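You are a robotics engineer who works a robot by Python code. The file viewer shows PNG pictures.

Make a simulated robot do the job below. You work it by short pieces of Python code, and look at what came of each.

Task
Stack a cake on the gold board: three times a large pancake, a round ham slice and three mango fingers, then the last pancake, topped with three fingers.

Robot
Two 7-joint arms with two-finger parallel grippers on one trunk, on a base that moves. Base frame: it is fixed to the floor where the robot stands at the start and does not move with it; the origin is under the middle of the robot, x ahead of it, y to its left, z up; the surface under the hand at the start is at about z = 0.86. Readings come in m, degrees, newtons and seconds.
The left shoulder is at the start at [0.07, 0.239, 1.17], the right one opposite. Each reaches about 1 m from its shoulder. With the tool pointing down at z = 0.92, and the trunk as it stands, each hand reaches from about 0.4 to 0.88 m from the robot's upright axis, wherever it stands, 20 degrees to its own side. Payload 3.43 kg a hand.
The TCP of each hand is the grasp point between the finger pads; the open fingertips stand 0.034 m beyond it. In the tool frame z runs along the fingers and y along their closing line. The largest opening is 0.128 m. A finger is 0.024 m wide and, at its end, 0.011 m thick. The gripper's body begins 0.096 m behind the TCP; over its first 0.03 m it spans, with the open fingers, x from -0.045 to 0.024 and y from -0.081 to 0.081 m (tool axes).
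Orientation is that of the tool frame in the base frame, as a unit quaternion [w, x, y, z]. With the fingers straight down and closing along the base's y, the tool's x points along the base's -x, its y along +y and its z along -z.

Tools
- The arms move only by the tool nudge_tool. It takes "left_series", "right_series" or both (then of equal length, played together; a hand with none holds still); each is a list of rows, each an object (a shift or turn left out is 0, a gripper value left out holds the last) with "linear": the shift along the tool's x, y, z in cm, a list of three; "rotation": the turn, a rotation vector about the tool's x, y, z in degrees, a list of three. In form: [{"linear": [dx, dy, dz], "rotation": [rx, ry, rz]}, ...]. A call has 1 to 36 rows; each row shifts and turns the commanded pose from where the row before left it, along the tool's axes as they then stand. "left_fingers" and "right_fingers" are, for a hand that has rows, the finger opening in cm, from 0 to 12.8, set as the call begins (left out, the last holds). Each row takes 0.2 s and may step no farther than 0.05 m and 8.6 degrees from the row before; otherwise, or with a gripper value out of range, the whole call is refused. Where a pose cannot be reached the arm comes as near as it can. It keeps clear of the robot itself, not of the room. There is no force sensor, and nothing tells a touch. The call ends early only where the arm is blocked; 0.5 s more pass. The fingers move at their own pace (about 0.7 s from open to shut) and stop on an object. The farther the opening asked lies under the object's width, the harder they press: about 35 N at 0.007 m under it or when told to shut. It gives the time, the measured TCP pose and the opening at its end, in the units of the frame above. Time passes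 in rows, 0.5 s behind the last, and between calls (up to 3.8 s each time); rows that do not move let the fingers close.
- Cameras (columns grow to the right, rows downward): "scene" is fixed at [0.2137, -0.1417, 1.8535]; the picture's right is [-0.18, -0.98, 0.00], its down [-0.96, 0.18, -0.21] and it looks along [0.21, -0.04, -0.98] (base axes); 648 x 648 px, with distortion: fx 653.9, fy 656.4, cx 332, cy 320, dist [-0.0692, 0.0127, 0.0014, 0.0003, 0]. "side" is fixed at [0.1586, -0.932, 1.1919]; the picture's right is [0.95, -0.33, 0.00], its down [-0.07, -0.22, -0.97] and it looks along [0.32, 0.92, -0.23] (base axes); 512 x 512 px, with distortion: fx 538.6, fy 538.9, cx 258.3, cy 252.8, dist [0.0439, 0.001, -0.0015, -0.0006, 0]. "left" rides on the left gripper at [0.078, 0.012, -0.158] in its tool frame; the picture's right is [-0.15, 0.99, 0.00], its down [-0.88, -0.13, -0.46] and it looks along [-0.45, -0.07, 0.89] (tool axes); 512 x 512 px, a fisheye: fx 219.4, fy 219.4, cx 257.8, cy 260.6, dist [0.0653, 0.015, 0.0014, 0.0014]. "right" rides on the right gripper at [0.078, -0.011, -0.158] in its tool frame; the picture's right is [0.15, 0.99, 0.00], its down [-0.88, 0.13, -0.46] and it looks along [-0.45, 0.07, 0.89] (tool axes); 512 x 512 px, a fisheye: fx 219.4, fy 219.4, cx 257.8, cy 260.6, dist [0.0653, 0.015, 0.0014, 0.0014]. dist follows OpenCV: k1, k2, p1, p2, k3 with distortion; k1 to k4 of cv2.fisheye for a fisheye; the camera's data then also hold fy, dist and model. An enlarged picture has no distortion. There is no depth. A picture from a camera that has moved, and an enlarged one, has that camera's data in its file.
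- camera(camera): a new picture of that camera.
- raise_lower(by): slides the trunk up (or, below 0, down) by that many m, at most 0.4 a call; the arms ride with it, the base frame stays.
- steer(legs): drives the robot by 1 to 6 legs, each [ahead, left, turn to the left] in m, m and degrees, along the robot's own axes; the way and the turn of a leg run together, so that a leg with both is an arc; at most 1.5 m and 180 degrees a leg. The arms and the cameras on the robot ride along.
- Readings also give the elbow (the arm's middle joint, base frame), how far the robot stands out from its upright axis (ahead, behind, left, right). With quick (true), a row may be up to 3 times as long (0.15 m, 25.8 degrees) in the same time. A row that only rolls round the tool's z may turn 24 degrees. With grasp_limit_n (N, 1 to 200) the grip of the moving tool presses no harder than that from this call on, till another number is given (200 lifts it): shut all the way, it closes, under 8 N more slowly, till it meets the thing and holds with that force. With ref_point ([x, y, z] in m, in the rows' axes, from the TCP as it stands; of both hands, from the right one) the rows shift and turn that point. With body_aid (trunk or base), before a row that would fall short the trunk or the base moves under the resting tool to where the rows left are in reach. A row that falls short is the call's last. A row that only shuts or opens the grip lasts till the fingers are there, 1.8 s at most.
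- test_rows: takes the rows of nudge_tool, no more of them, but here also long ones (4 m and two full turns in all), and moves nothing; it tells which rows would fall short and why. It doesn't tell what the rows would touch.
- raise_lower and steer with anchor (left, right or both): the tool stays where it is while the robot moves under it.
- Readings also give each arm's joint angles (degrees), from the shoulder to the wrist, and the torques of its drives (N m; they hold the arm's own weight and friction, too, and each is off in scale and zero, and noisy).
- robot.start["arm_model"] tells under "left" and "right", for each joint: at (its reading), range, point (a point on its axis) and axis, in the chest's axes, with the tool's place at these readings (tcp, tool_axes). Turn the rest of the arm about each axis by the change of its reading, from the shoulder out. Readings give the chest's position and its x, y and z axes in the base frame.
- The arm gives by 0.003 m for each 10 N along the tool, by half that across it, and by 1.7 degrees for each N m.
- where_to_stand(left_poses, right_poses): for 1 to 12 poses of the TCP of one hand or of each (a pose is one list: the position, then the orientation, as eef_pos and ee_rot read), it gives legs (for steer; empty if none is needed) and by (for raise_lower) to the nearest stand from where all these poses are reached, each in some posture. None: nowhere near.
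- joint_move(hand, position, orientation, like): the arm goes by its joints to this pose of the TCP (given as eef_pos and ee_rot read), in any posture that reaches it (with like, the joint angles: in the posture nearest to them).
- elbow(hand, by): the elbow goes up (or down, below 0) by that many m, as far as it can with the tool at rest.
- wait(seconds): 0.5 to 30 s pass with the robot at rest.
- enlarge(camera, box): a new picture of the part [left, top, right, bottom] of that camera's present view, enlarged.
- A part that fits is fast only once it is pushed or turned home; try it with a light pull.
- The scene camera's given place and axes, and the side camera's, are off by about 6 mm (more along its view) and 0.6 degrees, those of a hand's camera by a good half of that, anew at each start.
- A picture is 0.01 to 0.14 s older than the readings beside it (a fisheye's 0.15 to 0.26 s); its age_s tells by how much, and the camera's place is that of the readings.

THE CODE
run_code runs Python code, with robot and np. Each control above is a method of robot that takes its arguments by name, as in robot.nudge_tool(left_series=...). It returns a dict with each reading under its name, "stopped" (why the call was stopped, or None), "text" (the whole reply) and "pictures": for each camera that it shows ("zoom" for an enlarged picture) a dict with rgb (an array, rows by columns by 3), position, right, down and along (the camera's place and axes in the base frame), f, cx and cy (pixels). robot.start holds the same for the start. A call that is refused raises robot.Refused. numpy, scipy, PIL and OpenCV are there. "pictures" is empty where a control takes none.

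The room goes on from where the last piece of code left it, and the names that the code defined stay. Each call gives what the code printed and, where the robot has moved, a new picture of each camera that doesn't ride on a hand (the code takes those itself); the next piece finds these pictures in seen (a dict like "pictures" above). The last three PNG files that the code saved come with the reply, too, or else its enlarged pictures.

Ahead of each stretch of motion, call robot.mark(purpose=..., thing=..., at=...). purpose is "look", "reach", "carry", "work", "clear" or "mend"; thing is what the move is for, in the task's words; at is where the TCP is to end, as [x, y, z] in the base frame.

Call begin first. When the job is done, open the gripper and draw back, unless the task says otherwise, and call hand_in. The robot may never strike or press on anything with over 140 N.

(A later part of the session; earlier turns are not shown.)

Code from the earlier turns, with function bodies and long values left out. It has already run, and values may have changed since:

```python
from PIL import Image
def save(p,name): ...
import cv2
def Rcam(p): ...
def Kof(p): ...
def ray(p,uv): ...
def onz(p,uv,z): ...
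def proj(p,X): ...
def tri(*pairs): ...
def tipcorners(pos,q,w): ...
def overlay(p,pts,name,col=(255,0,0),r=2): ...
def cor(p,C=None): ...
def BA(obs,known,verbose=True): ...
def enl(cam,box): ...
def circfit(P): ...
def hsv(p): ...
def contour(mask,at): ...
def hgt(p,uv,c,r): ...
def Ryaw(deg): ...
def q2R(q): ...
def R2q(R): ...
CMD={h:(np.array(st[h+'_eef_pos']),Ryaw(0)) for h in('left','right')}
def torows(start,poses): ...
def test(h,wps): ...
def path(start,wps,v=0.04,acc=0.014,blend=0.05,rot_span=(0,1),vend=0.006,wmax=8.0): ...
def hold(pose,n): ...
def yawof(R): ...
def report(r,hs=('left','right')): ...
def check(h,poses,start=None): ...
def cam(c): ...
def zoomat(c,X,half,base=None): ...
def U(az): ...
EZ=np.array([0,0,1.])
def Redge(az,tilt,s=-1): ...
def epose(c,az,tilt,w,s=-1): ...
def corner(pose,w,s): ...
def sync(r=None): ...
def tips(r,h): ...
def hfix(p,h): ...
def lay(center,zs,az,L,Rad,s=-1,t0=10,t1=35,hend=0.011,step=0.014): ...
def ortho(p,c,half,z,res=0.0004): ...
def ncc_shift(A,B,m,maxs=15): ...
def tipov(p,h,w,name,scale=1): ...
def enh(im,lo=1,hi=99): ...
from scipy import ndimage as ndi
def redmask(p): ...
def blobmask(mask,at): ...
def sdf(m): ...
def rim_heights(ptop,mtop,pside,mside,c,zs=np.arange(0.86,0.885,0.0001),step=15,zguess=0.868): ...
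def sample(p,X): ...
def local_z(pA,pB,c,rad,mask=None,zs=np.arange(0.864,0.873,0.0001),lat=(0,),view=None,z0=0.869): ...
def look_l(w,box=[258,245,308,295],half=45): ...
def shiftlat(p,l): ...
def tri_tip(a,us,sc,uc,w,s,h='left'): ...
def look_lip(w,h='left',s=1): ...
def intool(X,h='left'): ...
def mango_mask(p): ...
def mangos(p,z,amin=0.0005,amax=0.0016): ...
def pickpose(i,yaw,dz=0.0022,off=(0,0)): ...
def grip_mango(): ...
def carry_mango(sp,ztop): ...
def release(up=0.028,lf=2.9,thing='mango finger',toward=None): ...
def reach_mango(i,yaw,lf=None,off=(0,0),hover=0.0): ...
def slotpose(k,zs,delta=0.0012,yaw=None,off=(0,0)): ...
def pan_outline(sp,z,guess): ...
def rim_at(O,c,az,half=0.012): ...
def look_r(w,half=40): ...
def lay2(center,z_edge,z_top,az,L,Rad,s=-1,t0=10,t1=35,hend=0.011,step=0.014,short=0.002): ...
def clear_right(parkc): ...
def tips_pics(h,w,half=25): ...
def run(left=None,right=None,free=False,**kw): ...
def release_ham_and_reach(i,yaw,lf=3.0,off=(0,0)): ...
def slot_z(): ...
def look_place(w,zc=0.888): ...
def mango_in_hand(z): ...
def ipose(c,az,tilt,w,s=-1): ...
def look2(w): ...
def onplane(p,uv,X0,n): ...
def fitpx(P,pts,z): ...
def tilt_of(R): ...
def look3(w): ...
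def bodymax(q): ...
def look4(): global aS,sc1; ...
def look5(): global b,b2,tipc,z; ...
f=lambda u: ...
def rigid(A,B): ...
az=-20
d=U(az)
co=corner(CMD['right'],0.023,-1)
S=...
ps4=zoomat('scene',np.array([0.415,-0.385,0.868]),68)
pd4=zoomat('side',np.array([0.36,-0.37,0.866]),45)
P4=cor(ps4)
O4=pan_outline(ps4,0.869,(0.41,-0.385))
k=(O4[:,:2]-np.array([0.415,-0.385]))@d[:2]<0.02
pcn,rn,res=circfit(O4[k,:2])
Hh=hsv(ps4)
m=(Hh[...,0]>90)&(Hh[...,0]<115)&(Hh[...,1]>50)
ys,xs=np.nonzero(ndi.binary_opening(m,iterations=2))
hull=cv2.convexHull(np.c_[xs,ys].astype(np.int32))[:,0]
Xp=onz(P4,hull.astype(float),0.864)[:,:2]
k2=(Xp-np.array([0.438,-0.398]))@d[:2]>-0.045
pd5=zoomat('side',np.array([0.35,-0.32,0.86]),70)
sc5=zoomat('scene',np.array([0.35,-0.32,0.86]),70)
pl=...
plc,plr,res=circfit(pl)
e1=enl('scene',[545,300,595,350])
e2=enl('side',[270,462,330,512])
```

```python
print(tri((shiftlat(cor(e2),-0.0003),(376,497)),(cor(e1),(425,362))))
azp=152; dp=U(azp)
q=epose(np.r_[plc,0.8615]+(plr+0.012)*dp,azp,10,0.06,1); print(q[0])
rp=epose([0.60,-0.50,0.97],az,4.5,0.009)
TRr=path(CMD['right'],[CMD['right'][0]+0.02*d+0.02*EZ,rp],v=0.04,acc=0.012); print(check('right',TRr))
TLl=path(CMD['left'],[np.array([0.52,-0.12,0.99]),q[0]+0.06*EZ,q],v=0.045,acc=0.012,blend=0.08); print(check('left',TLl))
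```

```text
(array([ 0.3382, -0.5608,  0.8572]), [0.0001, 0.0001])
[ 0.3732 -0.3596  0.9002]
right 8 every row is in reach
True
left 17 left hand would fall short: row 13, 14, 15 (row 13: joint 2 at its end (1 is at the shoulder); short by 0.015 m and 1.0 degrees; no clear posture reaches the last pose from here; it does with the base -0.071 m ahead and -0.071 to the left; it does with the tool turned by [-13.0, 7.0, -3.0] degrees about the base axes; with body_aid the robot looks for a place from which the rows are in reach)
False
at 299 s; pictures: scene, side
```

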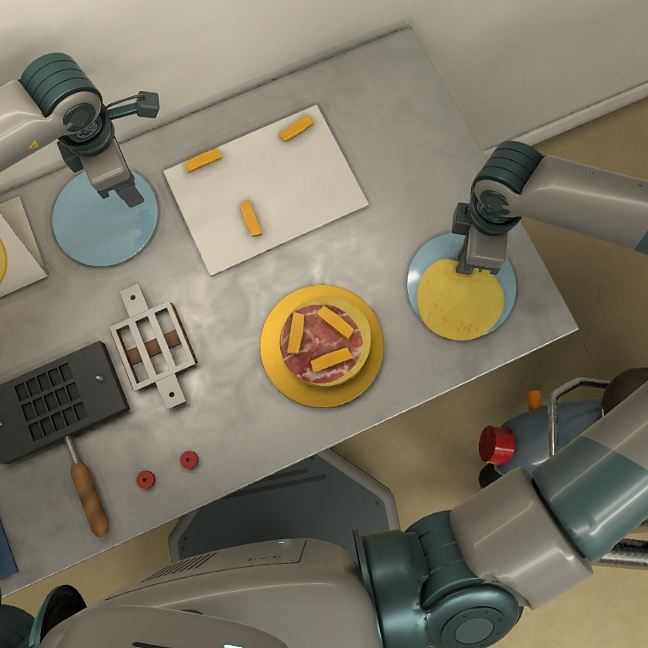

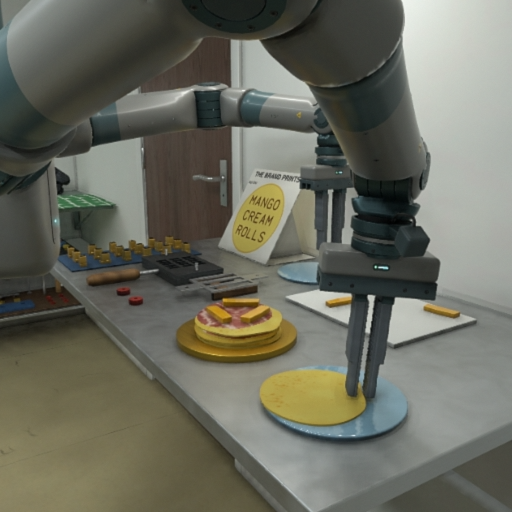

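```python
Wd=0.045; pl3=np.r_[plc,0]
latoff=(np.r_[pcn,0]-pl3)@U(70); print('lat',latoff,'now',(corner(CMD['right'],0,-1)-pl3)@U(70))
def at(u,z,l=latoff): return pl3+u*d+l*U(70)+z*EZ
S=[ipose(at(0.010,0.8765),az,3,Wd),ipose(at(0.007,0.8745),az,1.5,Wd),ipose(at(0.007,0.871),az,0.8,Wd),ipose(at(0.007,0.8688),az,0.6,Wd),ipose(at(0.0075,0.8681),az,0.6,Wd)]
S+=[ipose(at(u,0.8681),az,0.6,Wd) for u in(0.0105,0.016,0.022,0.026)]
print(CMD['right'][0],S[0][0])
assert check('right',S)
robot.mark(purpose='mend',thing='last pancake',at=list(S[-1][0]))
r=run(right=S,rf=4.5,grasp_limit_n=8)
def look6():
    global ps4,pd4
    ps4=zoomat('scene',np.array([0.44,-0.395,0.868]),68); save(ps4,'a.png')
    pd4=zoomat('side',corner(CMD['right'],0,-1),55); Image.fromarray(cv2.resize(pd4['rgb'],None,fx=1.8,fy=1.8)).save('b.png')
look6()
```

```text
lat 0.0007600797380689931 now 0.0013265144467449325
[ 0.4725 -0.4054  0.9072] [ 0.4717 -0.4057  0.9093]
right 9 every row is in reach
right pos [0.4841, -0.4104, 0.9037] err mm [-1.3  0.3  1.8] rot err [0.31 0.5  0.05] yaw 70.0 grip 0.0456 q [-48.4, 119.3, 29.7, 119.2, 98.0, -61.9, -24.1] tq [15.74, 7.88, 7.43, -2.65, -0.37, 0.34, -0.13]
t 301.2 stopped None chest [0.0041, -0.0013, 1.1717]
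at 301 s; pictures: scene, side, a.png, b.png
```

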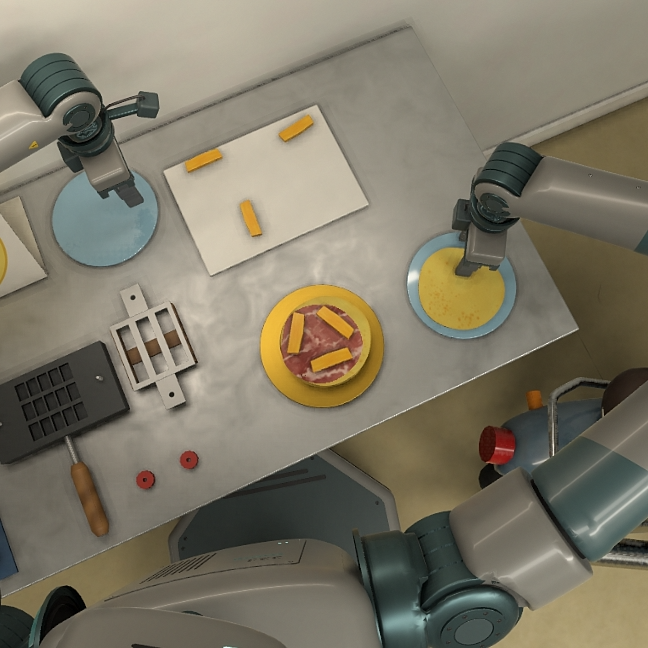

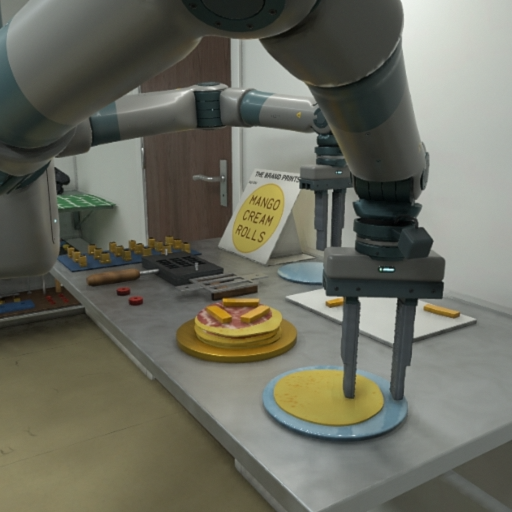

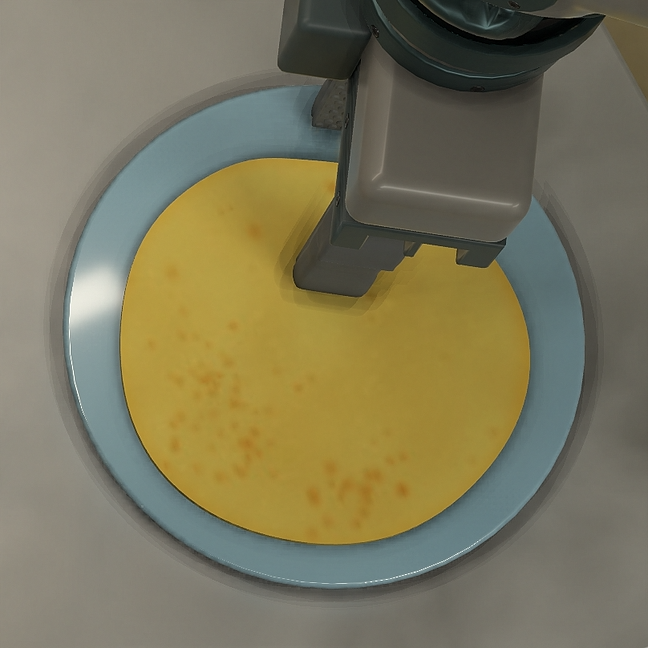

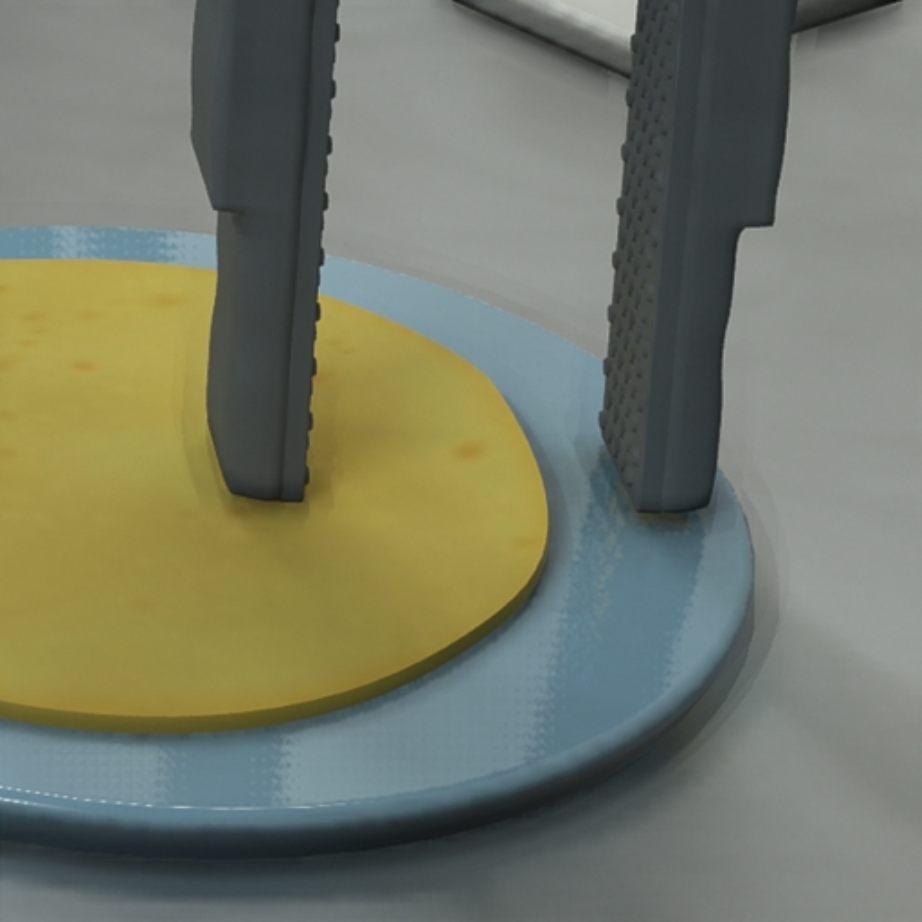

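```python
S=[ipose(at(u,0.8682),az,0.6,Wd) for u in(0.029,0.036,0.044,0.052,0.058)]
S+=[ipose(at(0.0615,0.8682),az,2.5,Wd),ipose(at(0.063,0.8683),az,7,Wd),ipose(at(0.063,0.8684),az,9.8,Wd)]
print(corner(S[-1],Wd,-1))
assert check('right',S)
robot.mark(purpose='mend',thing='last pancake',at=list(S[-1][0]))
r=run(right=S)
look6()
hh=cam('right'); z=zoomat('right',corner(CMD['right'],Wd,-1)-0.015*d,45,hh); save(z,'c.png')
```

```text
[ 0.5404 -0.4307  0.8607]
right 8 every row is in reach
right pos [0.5247, -0.426, 0.8995] err mm [-0.3 -0.9  1.4] rot err [0.07 0.32 0.13] yaw 70.0 grip 0.0456 q [-55.6, 124.5, 33.5, 103.6, 112.7, -66.4, -39.0] tq [19.09, 6.65, 8.11, -3.59, -0.15, 0.28, -0.07]
t 303.3 stopped None chest [0.0039, -0.0017, 1.1715]
at 303 s; pictures: scene, side, a.png, b.png, c.png
```

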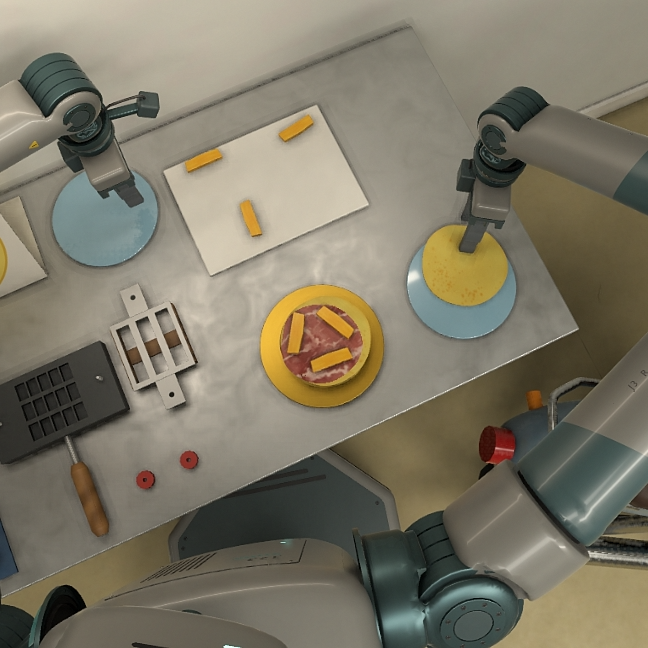

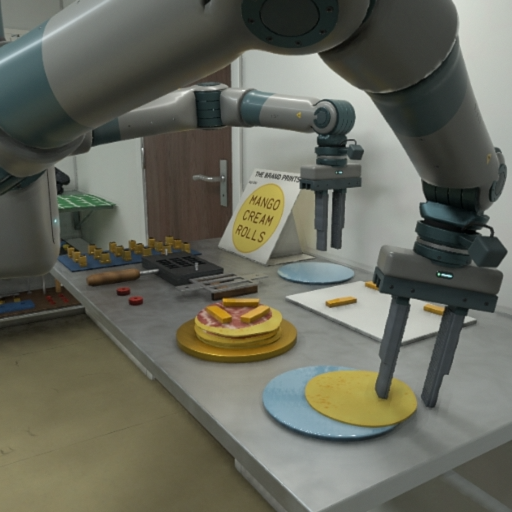

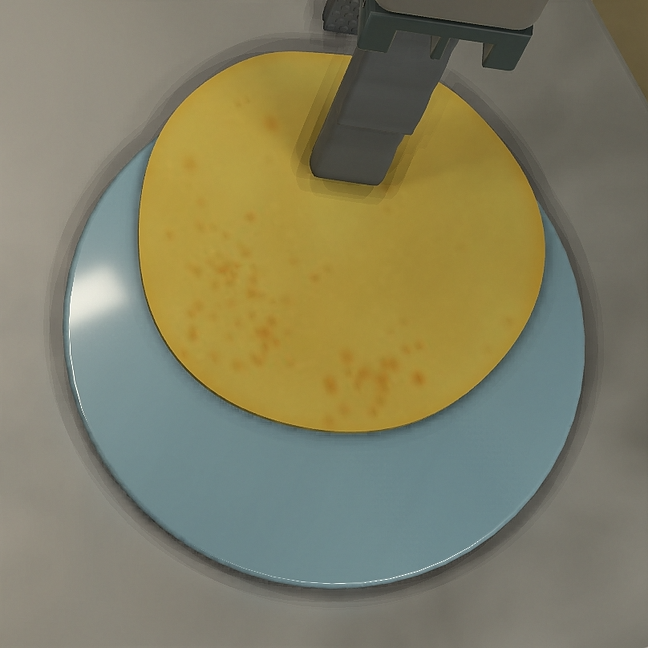

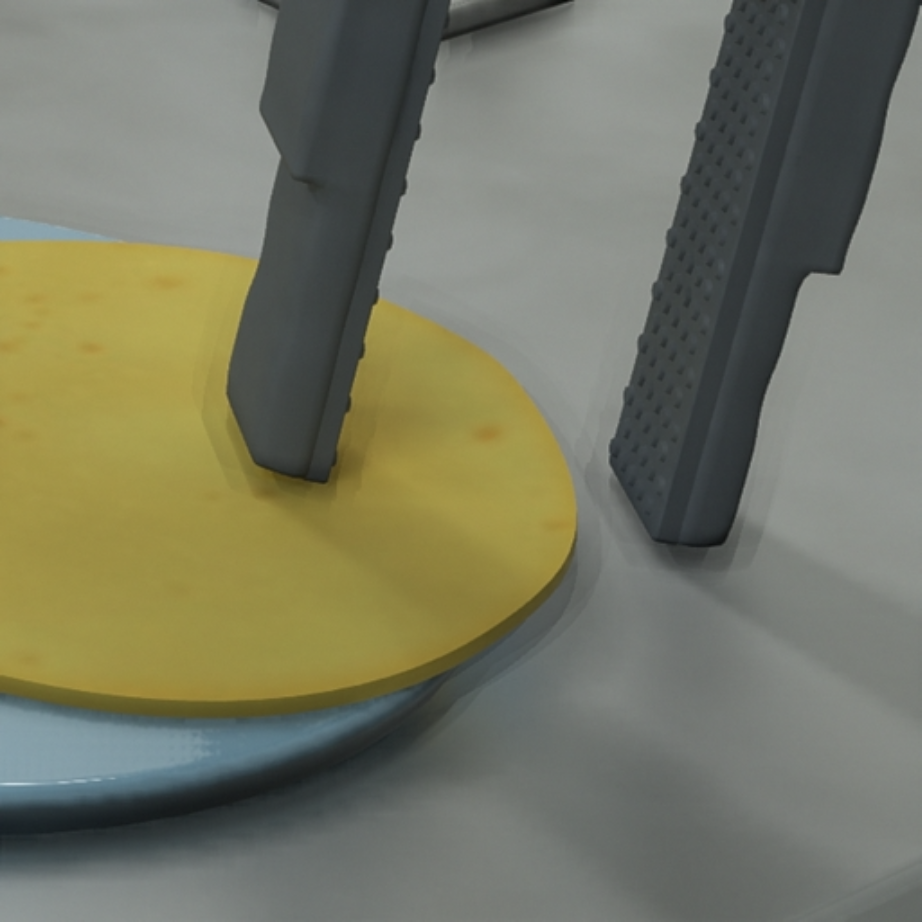

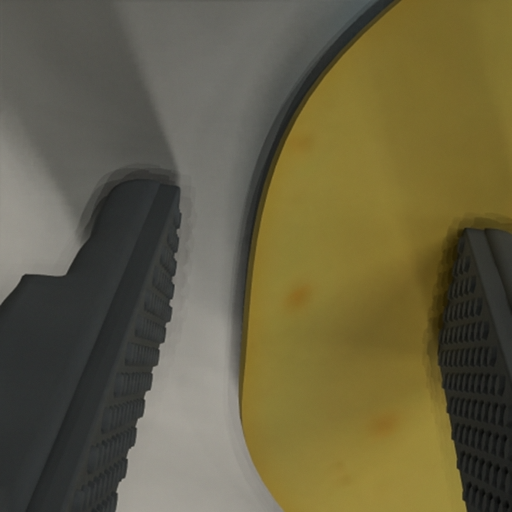

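```python
ci=at(0.063,0.8684); S=[]
for w in(0.041,0.0365,0.0325,0.031):
    S.append(ipose(ci,az,np.degrees(np.arcsin((0.8684-0.8608)/w)),w))
co=corner(S[-1],0.031,-1); print(co,(co-pl3)@d)
S+=[epose(co-k*d+z_*EZ,az,t,0.031) for k,z_,t in((0.0015,0.0016,13.5),(0.004,0.0048,12),(0.007,0.0082,10),(0.010,0.0112,8),(0.012,0.013,6.5))]
assert check('right',S)
robot.mark(purpose='reach',thing='last pancake',at=list(S[-1][0]))
r=run(right=S,rf=3.1,grasp_limit_n=3)
look2(0.031)
```

```text
[ 0.527  -0.4259  0.8608] 0.09305395148728371
right 9 every row is in reach
right pos [0.5028, -0.4173, 0.9092] err mm [-2.   0.5 -0.1] rot err [-0.04  0.17  0.03] yaw 70.0 grip 0.0313 q [-48.9, 123.9, 27.9, 111.3, 109.2, -62.4, -33.5] tq [21.86, 7.5, 8.68, -3.72, -0.07, 0.08, -0.06]
t 305.6 stopped None chest [0.0053, -0.0019, 1.1687]
at 306 s; pictures: scene, side, a.png, b.png
```

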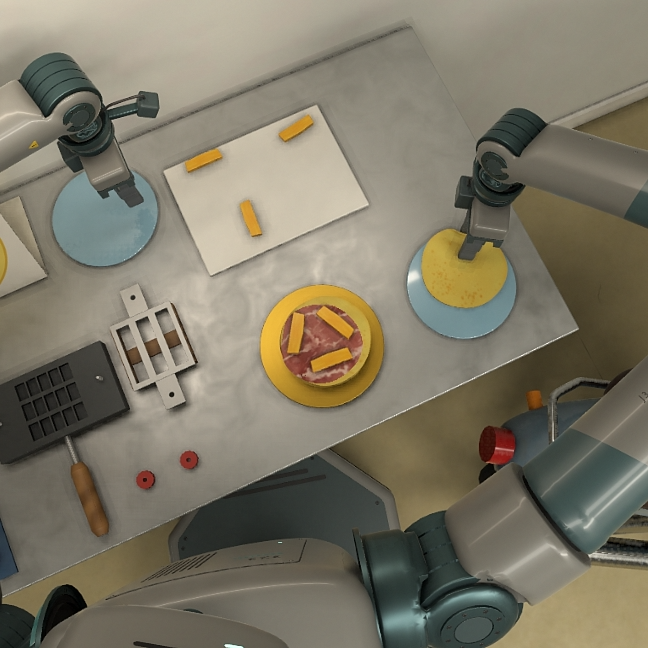

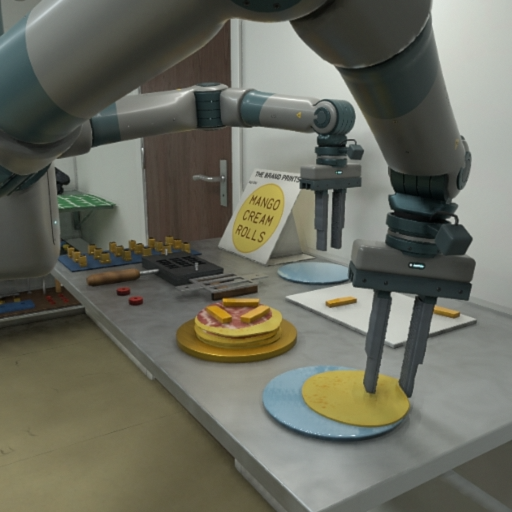

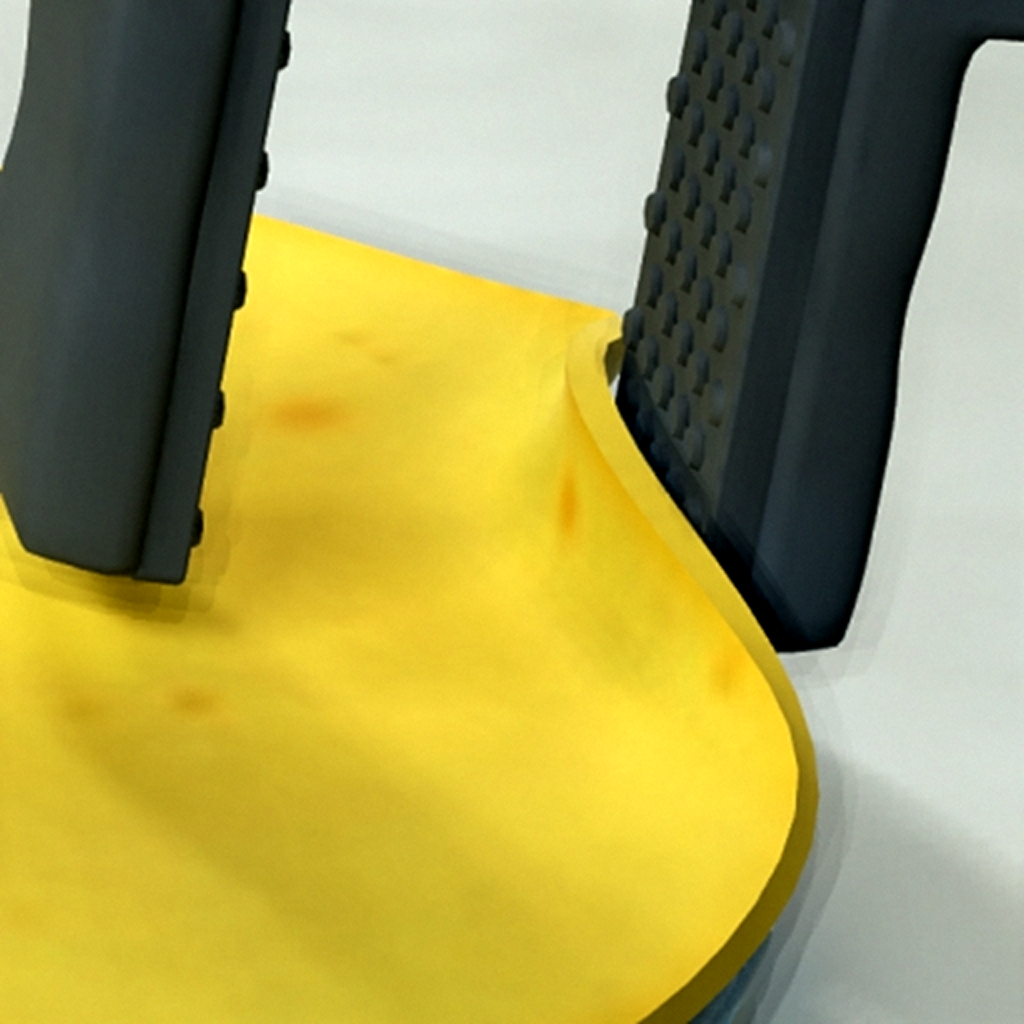

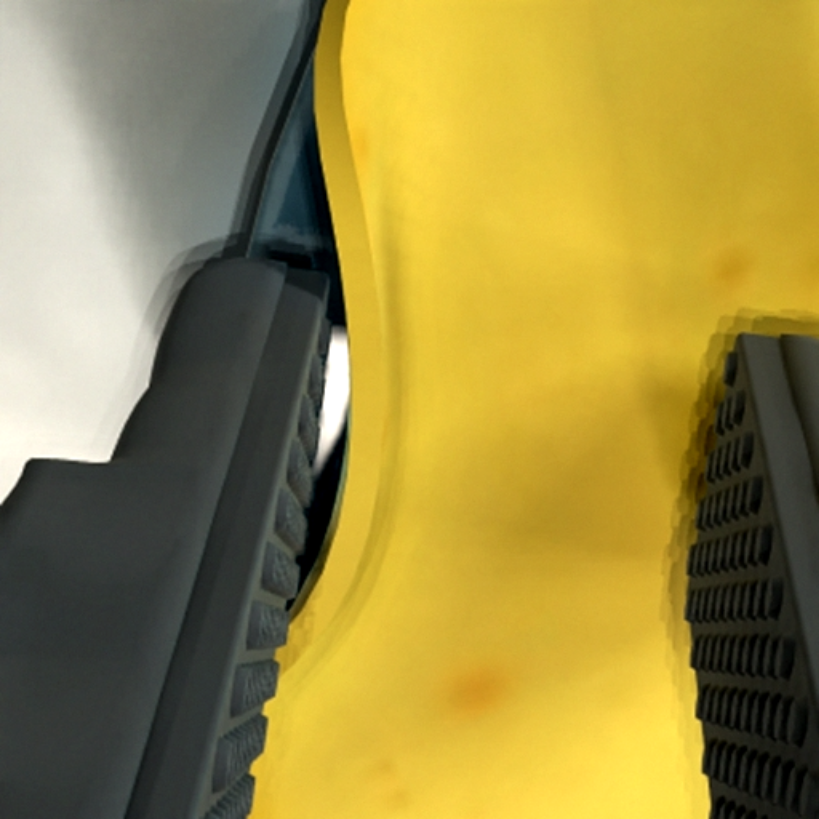

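```python
co=corner(CMD['right'],0.031,-1); print(co)
S=[epose(co,az,6.3,w) for w in(0.0245,0.0198,0.0152,0.0108,0.0068,0.0045)]
robot.mark(purpose='reach',thing='last pancake',at=list(S[-1][0]))
r=run(right=S,rf=0,grasp_limit_n=3)
r=run(right=hold(CMD['right'],1),rf=0,grasp_limit_n=6)
look2(0.002)
```

```text
[ 0.5157 -0.4218  0.8738]
right pos [0.5163, -0.4227, 0.907] err mm [-0.8 -0.4 -0.8] rot err [-0.26  0.17 -0.06] yaw 70.0 grip 0.0026 q [-50.4, 125.0, 28.6, 108.6, 110.0, -62.4, -35.2] tq [21.56, 7.33, 8.54, -3.57, -0.13, 0.03, -0.08]
t 307.6 stopped None chest [0.0056, -0.0017, 1.1688]
right pos [0.5168, -0.4232, 0.9061] err mm [-0.3 -0.9 -1.7] rot err [0.09 0.27 0.02] yaw 70.0 grip 0.0026 q [-50.3, 124.8, 28.6, 108.7, 110.1, -62.3, -35.3] tq [21.89, 6.94, 8.76, -3.2, -0.03, 0.04, -0.12]
t 308.1 stopped None chest [0.0055, -0.0018, 1.1688]
at 308 s; pictures: scene, side, a.png, b.png
```

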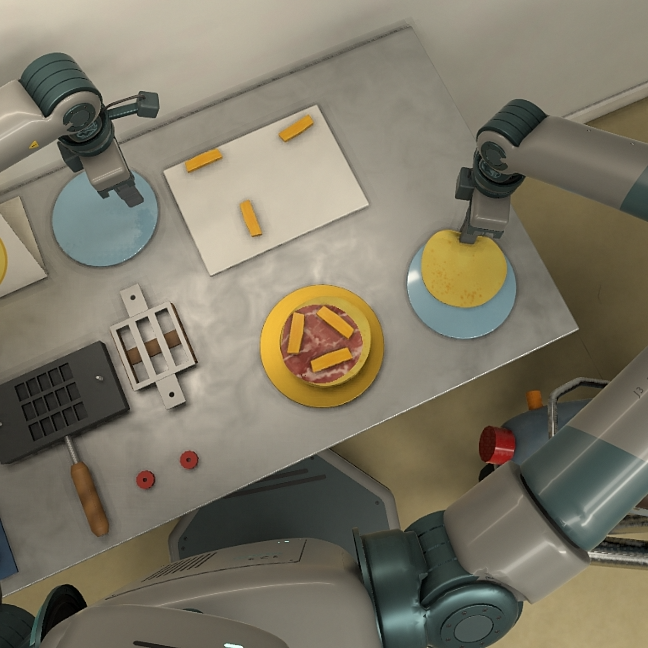

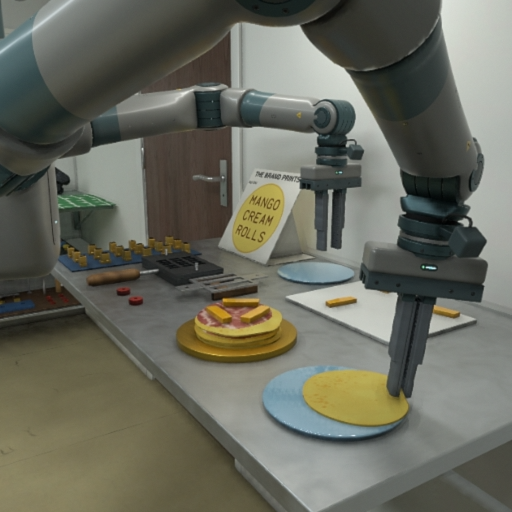

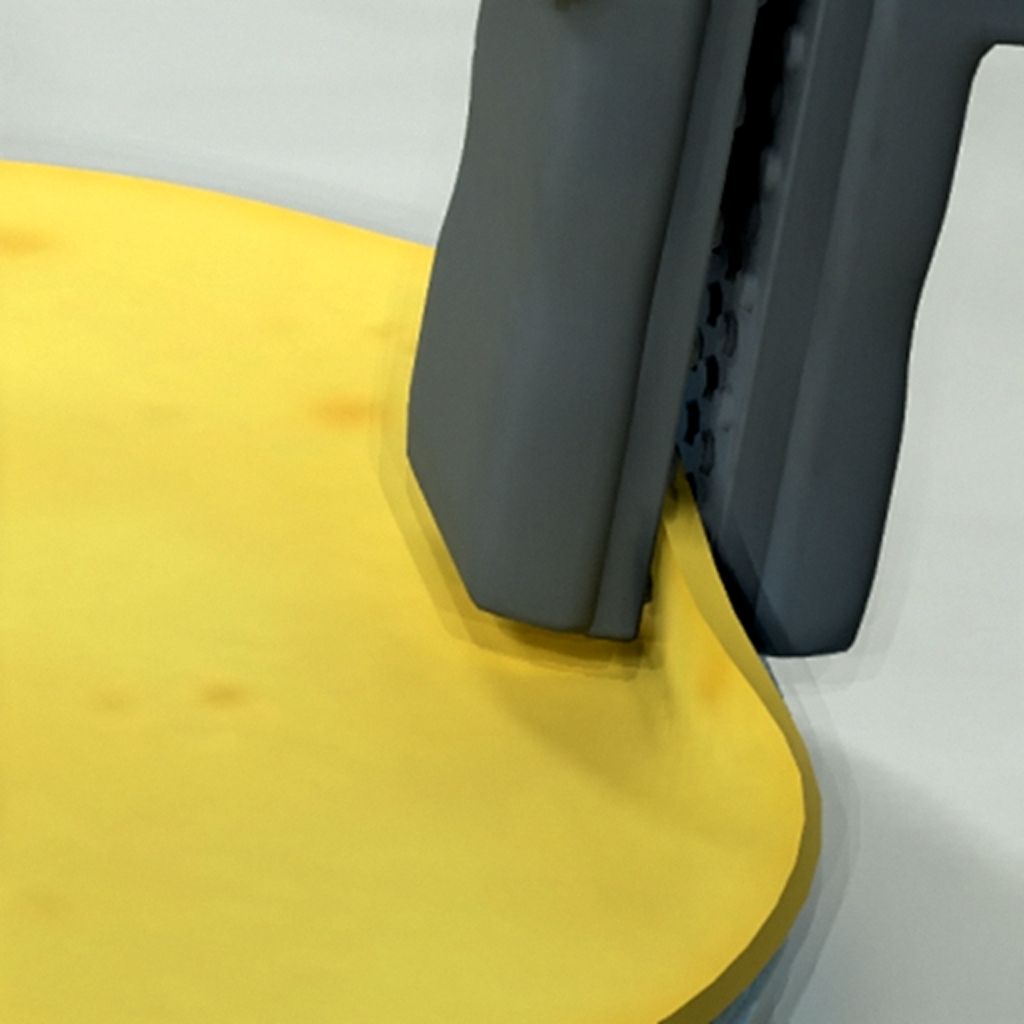

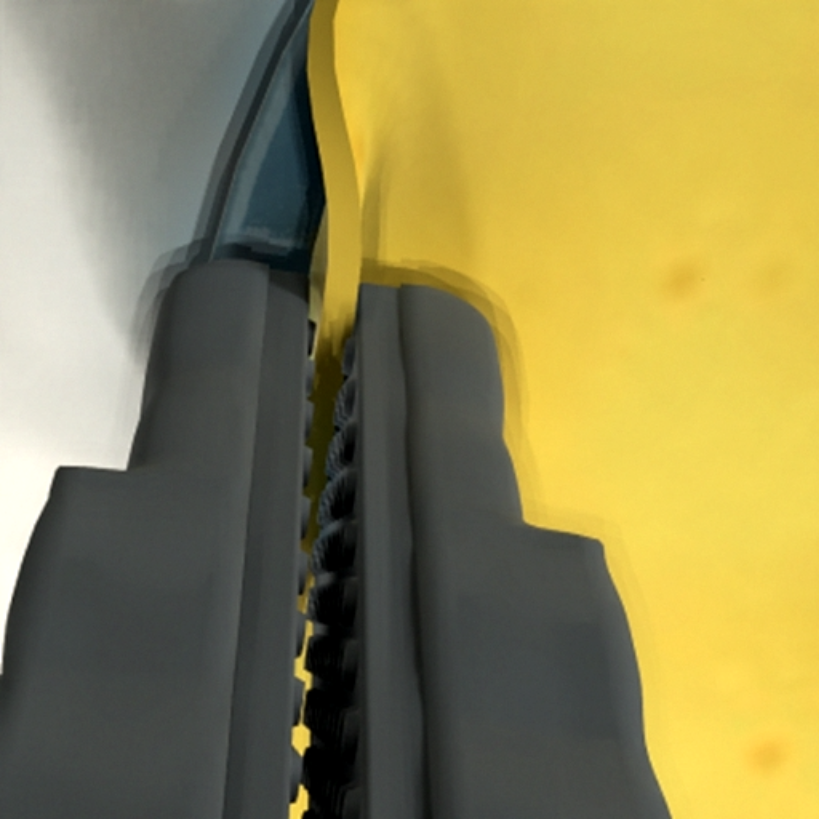

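```python
p=CMD['right'][0]; tipc=corner(CMD['right'],0,-1)
top=epose(np.r_[tipc[:2],0.869+0.158]-0.088*d,az,6,0)
T=path(CMD['right'],[p+0.05*EZ-0.020*d,top],v=0.024,acc=0.006)
assert check('right',T)
robot.mark(purpose='carry',thing='last pancake',at=list(top[0]))
r=run(right=T)
tipc=corner(CMD['right'],0,-1); print(tipc)
b=zoomat('side',tipc-0.07*EZ,75); save(b,'a.png')
b2=zoomat('scene',tipc-0.07*EZ,75); save(b2,'b.png')
sc1=enl('scene',[250,275,395,420]); aS=enl('side',[185,262,285,362]); Image.fromarray(cv2.resize(aS['rgb'],None,fx=1.8,fy=1.8)).save('c.png')
```

```text
right 11 every row is in reach
right pos [0.4341, -0.3906, 1.0594] err mm [-0.1  1.5 -1.4] rot err [ 0.04  0.17 -0.07] yaw 70.0 grip 0.0026 q [-24.9, 120.1, 28.5, 122.2, 119.0, -78.9, -28.1] tq [15.26, 11.73, 9.03, -5.45, -0.03, 0.0, -0.14]
t 311.1 stopped None chest [0.005, -0.0019, 1.1688]
[ 0.4309 -0.3909  1.027 ]
at 312 s; pictures: scene, side, a.png, b.png, c.png
```

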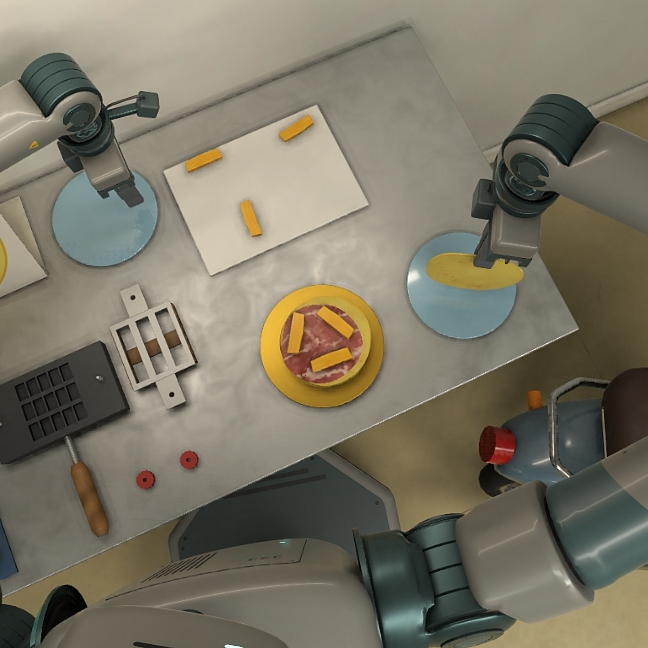

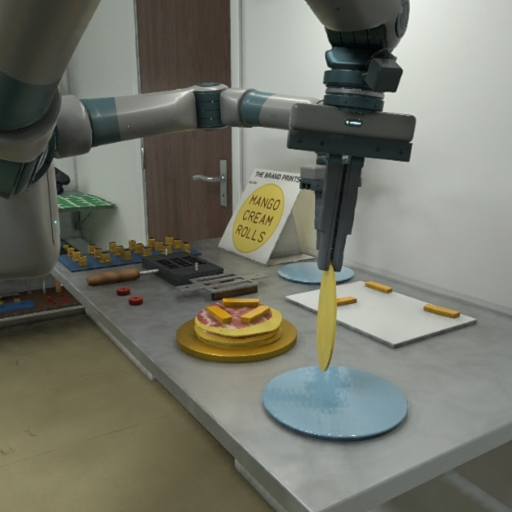

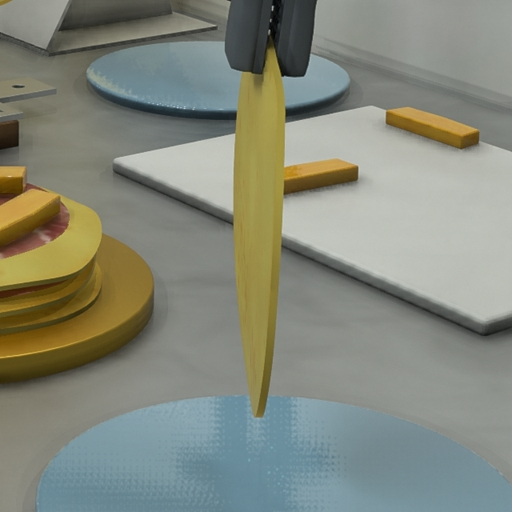

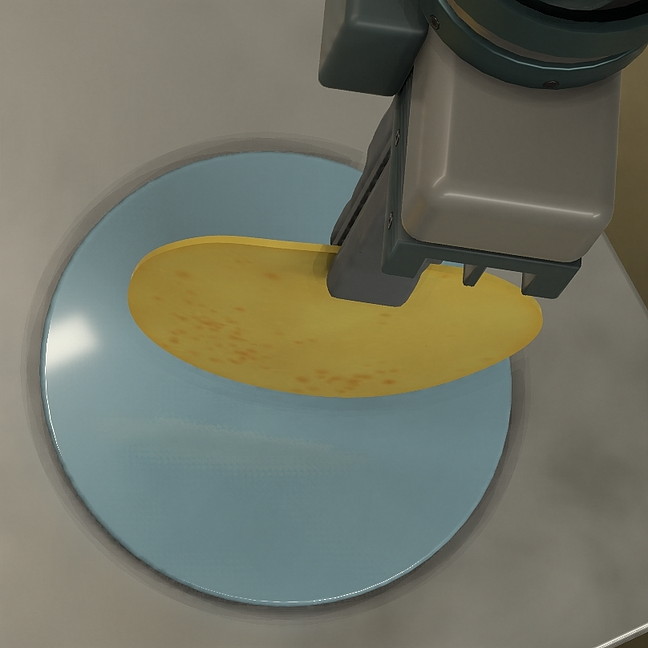

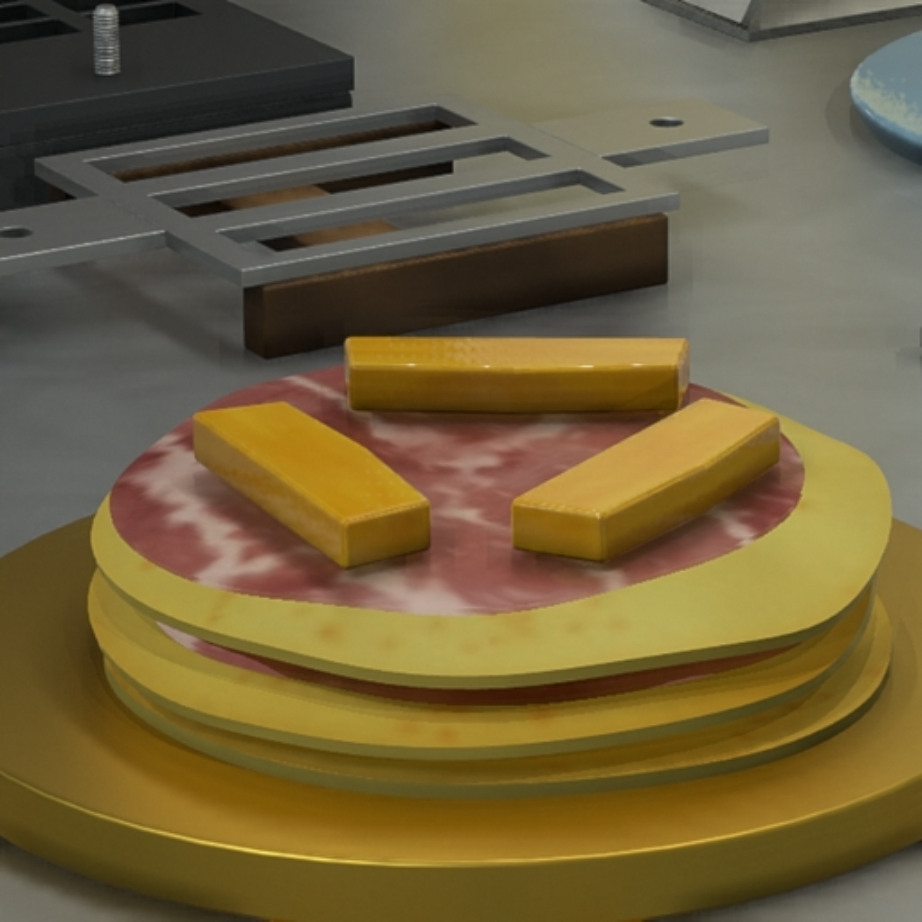

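```python
lat=U(70); pb=shiftlat(cor(b),-0.0006)
Q=onplane(pb,[(260,417),(273,75)],tipc,lat); print((Q-tipc)@d,(Q-tipc)[:,2])
Q=onplane(cor(b2),[(128,295),(543,318),(345,397)],tipc-0.004*d,d); print((Q-tipc)@lat,(Q-tipc)[:,2])
P=cor(sc1)
for m in mangos(P,0.910): print(m['c'],round(m['ang'],1),round(m['L'],4),round(m['W'],4))
pa=shiftlat(cor(aS),-0.0016); f=lambda u:(np.array(u,float)+0.5)/1.8-0.5
save(sc1,'a.png')
for a_ in(160,175,145):
    print(a_,local_z(P,cor(aS),np.array([0.387,-0.165])+0.056*U(a_)[:2],0.007,lat=(-0.0016,),zs=np.arange(0.892,0.906,0.0002),z0=0.899))
```

```text
[0.0028 0.0037] [-0.1298 -0.0045]
[ 0.0678 -0.0575 -0.021 ] [-0.0535 -0.015  -0.1311]
[ 0.4101 -0.1884] 39.8 0.0616 0.0199
[ 0.357  -0.1703] -80.5 0.0613 0.0199
160 (0.971, 0.8976, -0.0016)
175 (0.856, 0.8982, -0.0016)
145 (0.886, 0.8968, -0.0016)
at 312 s; pictures: a.png
```

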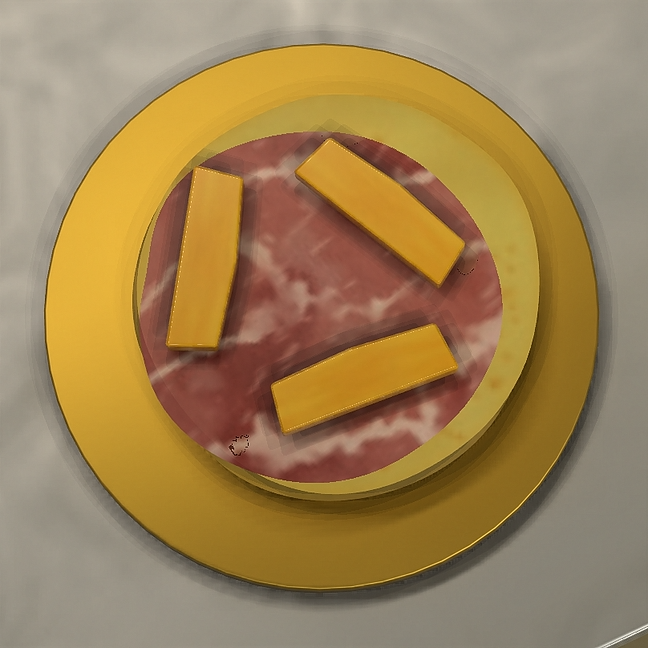

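```python
X=onz(cor(b2),np.array([(335.5,310.0)]),tipc[2]-0.059).reshape(-1); print((X-tipc)@d,(X-tipc)@lat)
lo=float(np.clip((X-tipc)@lat,-0.005,0.005))
c4=np.array([0.3885,-0.1655])+0.003*d[:2]-lo*lat[:2]; print(c4)
LP=lay2(c4,0.8965,0.910,az,0.126,0.0665,t0=8,hend=0.0105)
p=CMD['right'][0]; w1=LP[0][0]-0.008*d+0.018*EZ
w0=p+(w1-p)*0.3; w0[2]=w1[2]+0.006
T=path(CMD['right'],[w0,w1,LP[0]],v=0.035,acc=0.008,vend=0.008,blend=0.06)
print(len(T),len(LP),[round(corner(q,0,-1)[2]-0.126,3) for q in T])
assert check('right',T+LP[1:])
robot.mark(purpose='carry',thing='last pancake',at=list(LP[-1][0]))
r=run(right=T+LP[1:7])
aS=enl('side',[175,220,305,350]); Image.fromarray(cv2.resize(aS['rgb'],None,fx=1.6,fy=1.6)).save('a.png'); sc1=enl('scene',[250,275,395,420]); save(sc1,'b.png')
```

```text
0.003278048152941695 -0.001033206021003897
[ 0.3917 -0.1656]
13 15 [np.float64(0.903), np.float64(0.907), np.float64(0.915), np.float64(0.923), np.float64(0.929), np.float64(0.932), np.float64(0.932), np.float64(0.931), np.float64(0.93), np.float64(0.929), np.float64(0.925), np.float64(0.917), np.float64(0.91)]
right 27 every row is in reach
right pos [0.3866, -0.164, 1.0215] err mm [-2.4  0.6 -1.1] rot err [-0.13 -0.14 -0.09] yaw 70.0 grip 0.0026 q [-53.5, 140.0, 57.6, 128.8, 129.4, -67.1, -0.7] tq [21.2, 2.0, 7.86, -4.5, 0.1, 0.09, -0.08]
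t 318.0 stopped None chest [0.0047, 0.0001, 1.171]
at 318 s; pictures: scene, side, a.png, b.png
```

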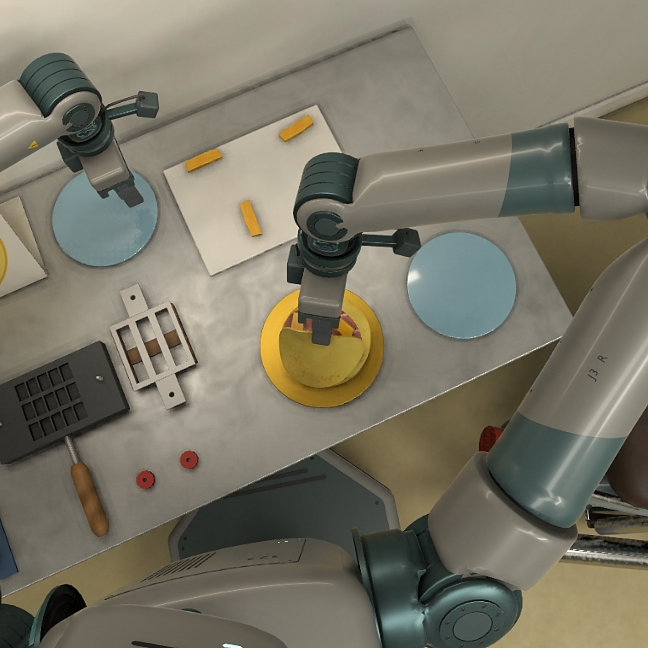

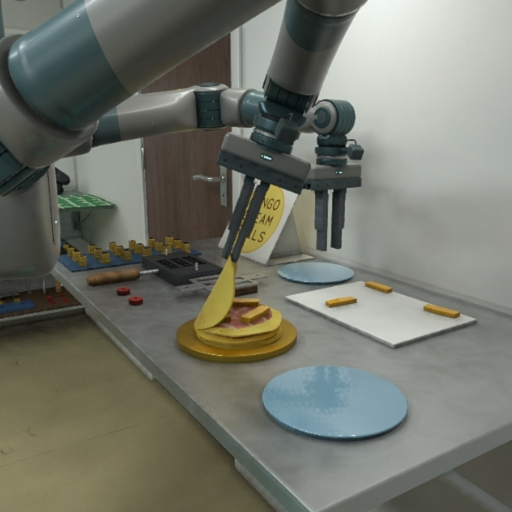

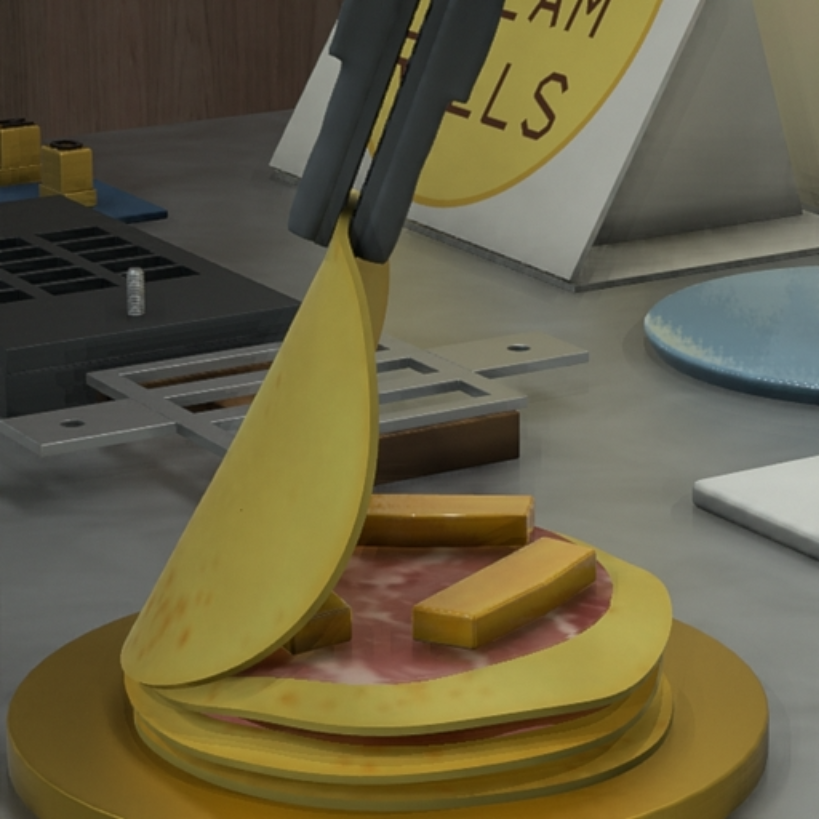

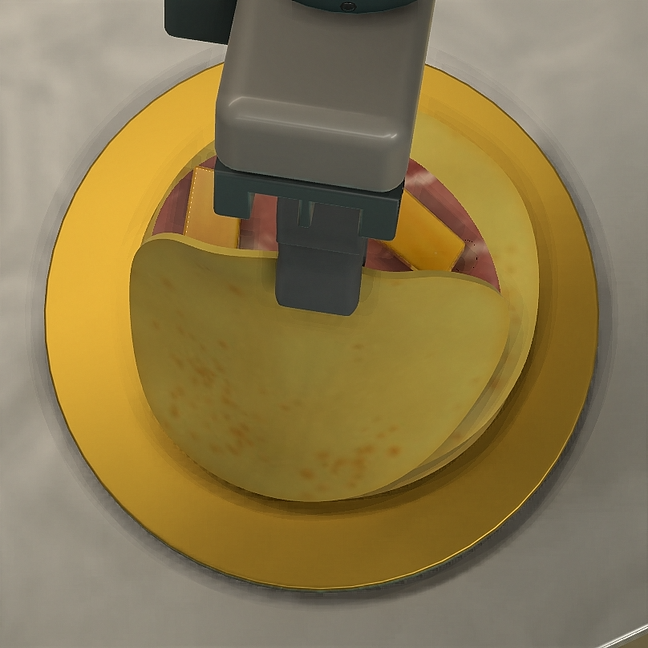

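```python
du=[0.003,0.005,0.005,0.004,0.002,0.0,-0.001,-0.0012]; dlz=[-0.0008,-0.0015,-0.002,-0.002,-0.002,-0.002,-0.002,-0.002]
S=[(q[0]+a_*d+l_*lat,q[1]) for q,a_,l_ in zip(LP[7:],du,dlz)]; print(len(S),corner(S[-1],0,-1))
assert check('right',S)
robot.mark(purpose='carry',thing='last pancake',at=list(S[-1][0]))
r=run(right=S)
aS=enl('side',[185,250,295,360]); Image.fromarray(cv2.resize(aS['rgb'],None,fx=1.8,fy=1.8)).save('a.png'); sc1=enl('scene',[250,275,395,420]); save(sc1,'b.png')
```

```text
8 [ 0.4411 -0.1857  0.9205]
right 8 every row is in reach
right pos [0.4584, -0.1913, 0.9486] err mm [-1.   1.   0.2] rot err [-0.33 -0.02  0.04] yaw 70.0 grip 0.0025 q [-66.1, 142.2, 51.1, 107.5, 138.1, -73.1, -23.8] tq [27.52, 1.85, 9.29, -3.05, 0.47, 0.04, -0.07]
t 320.4 stopped None chest [0.0052, -0.0, 1.1707]
at 320 s; pictures: scene, side, a.png, b.png
```

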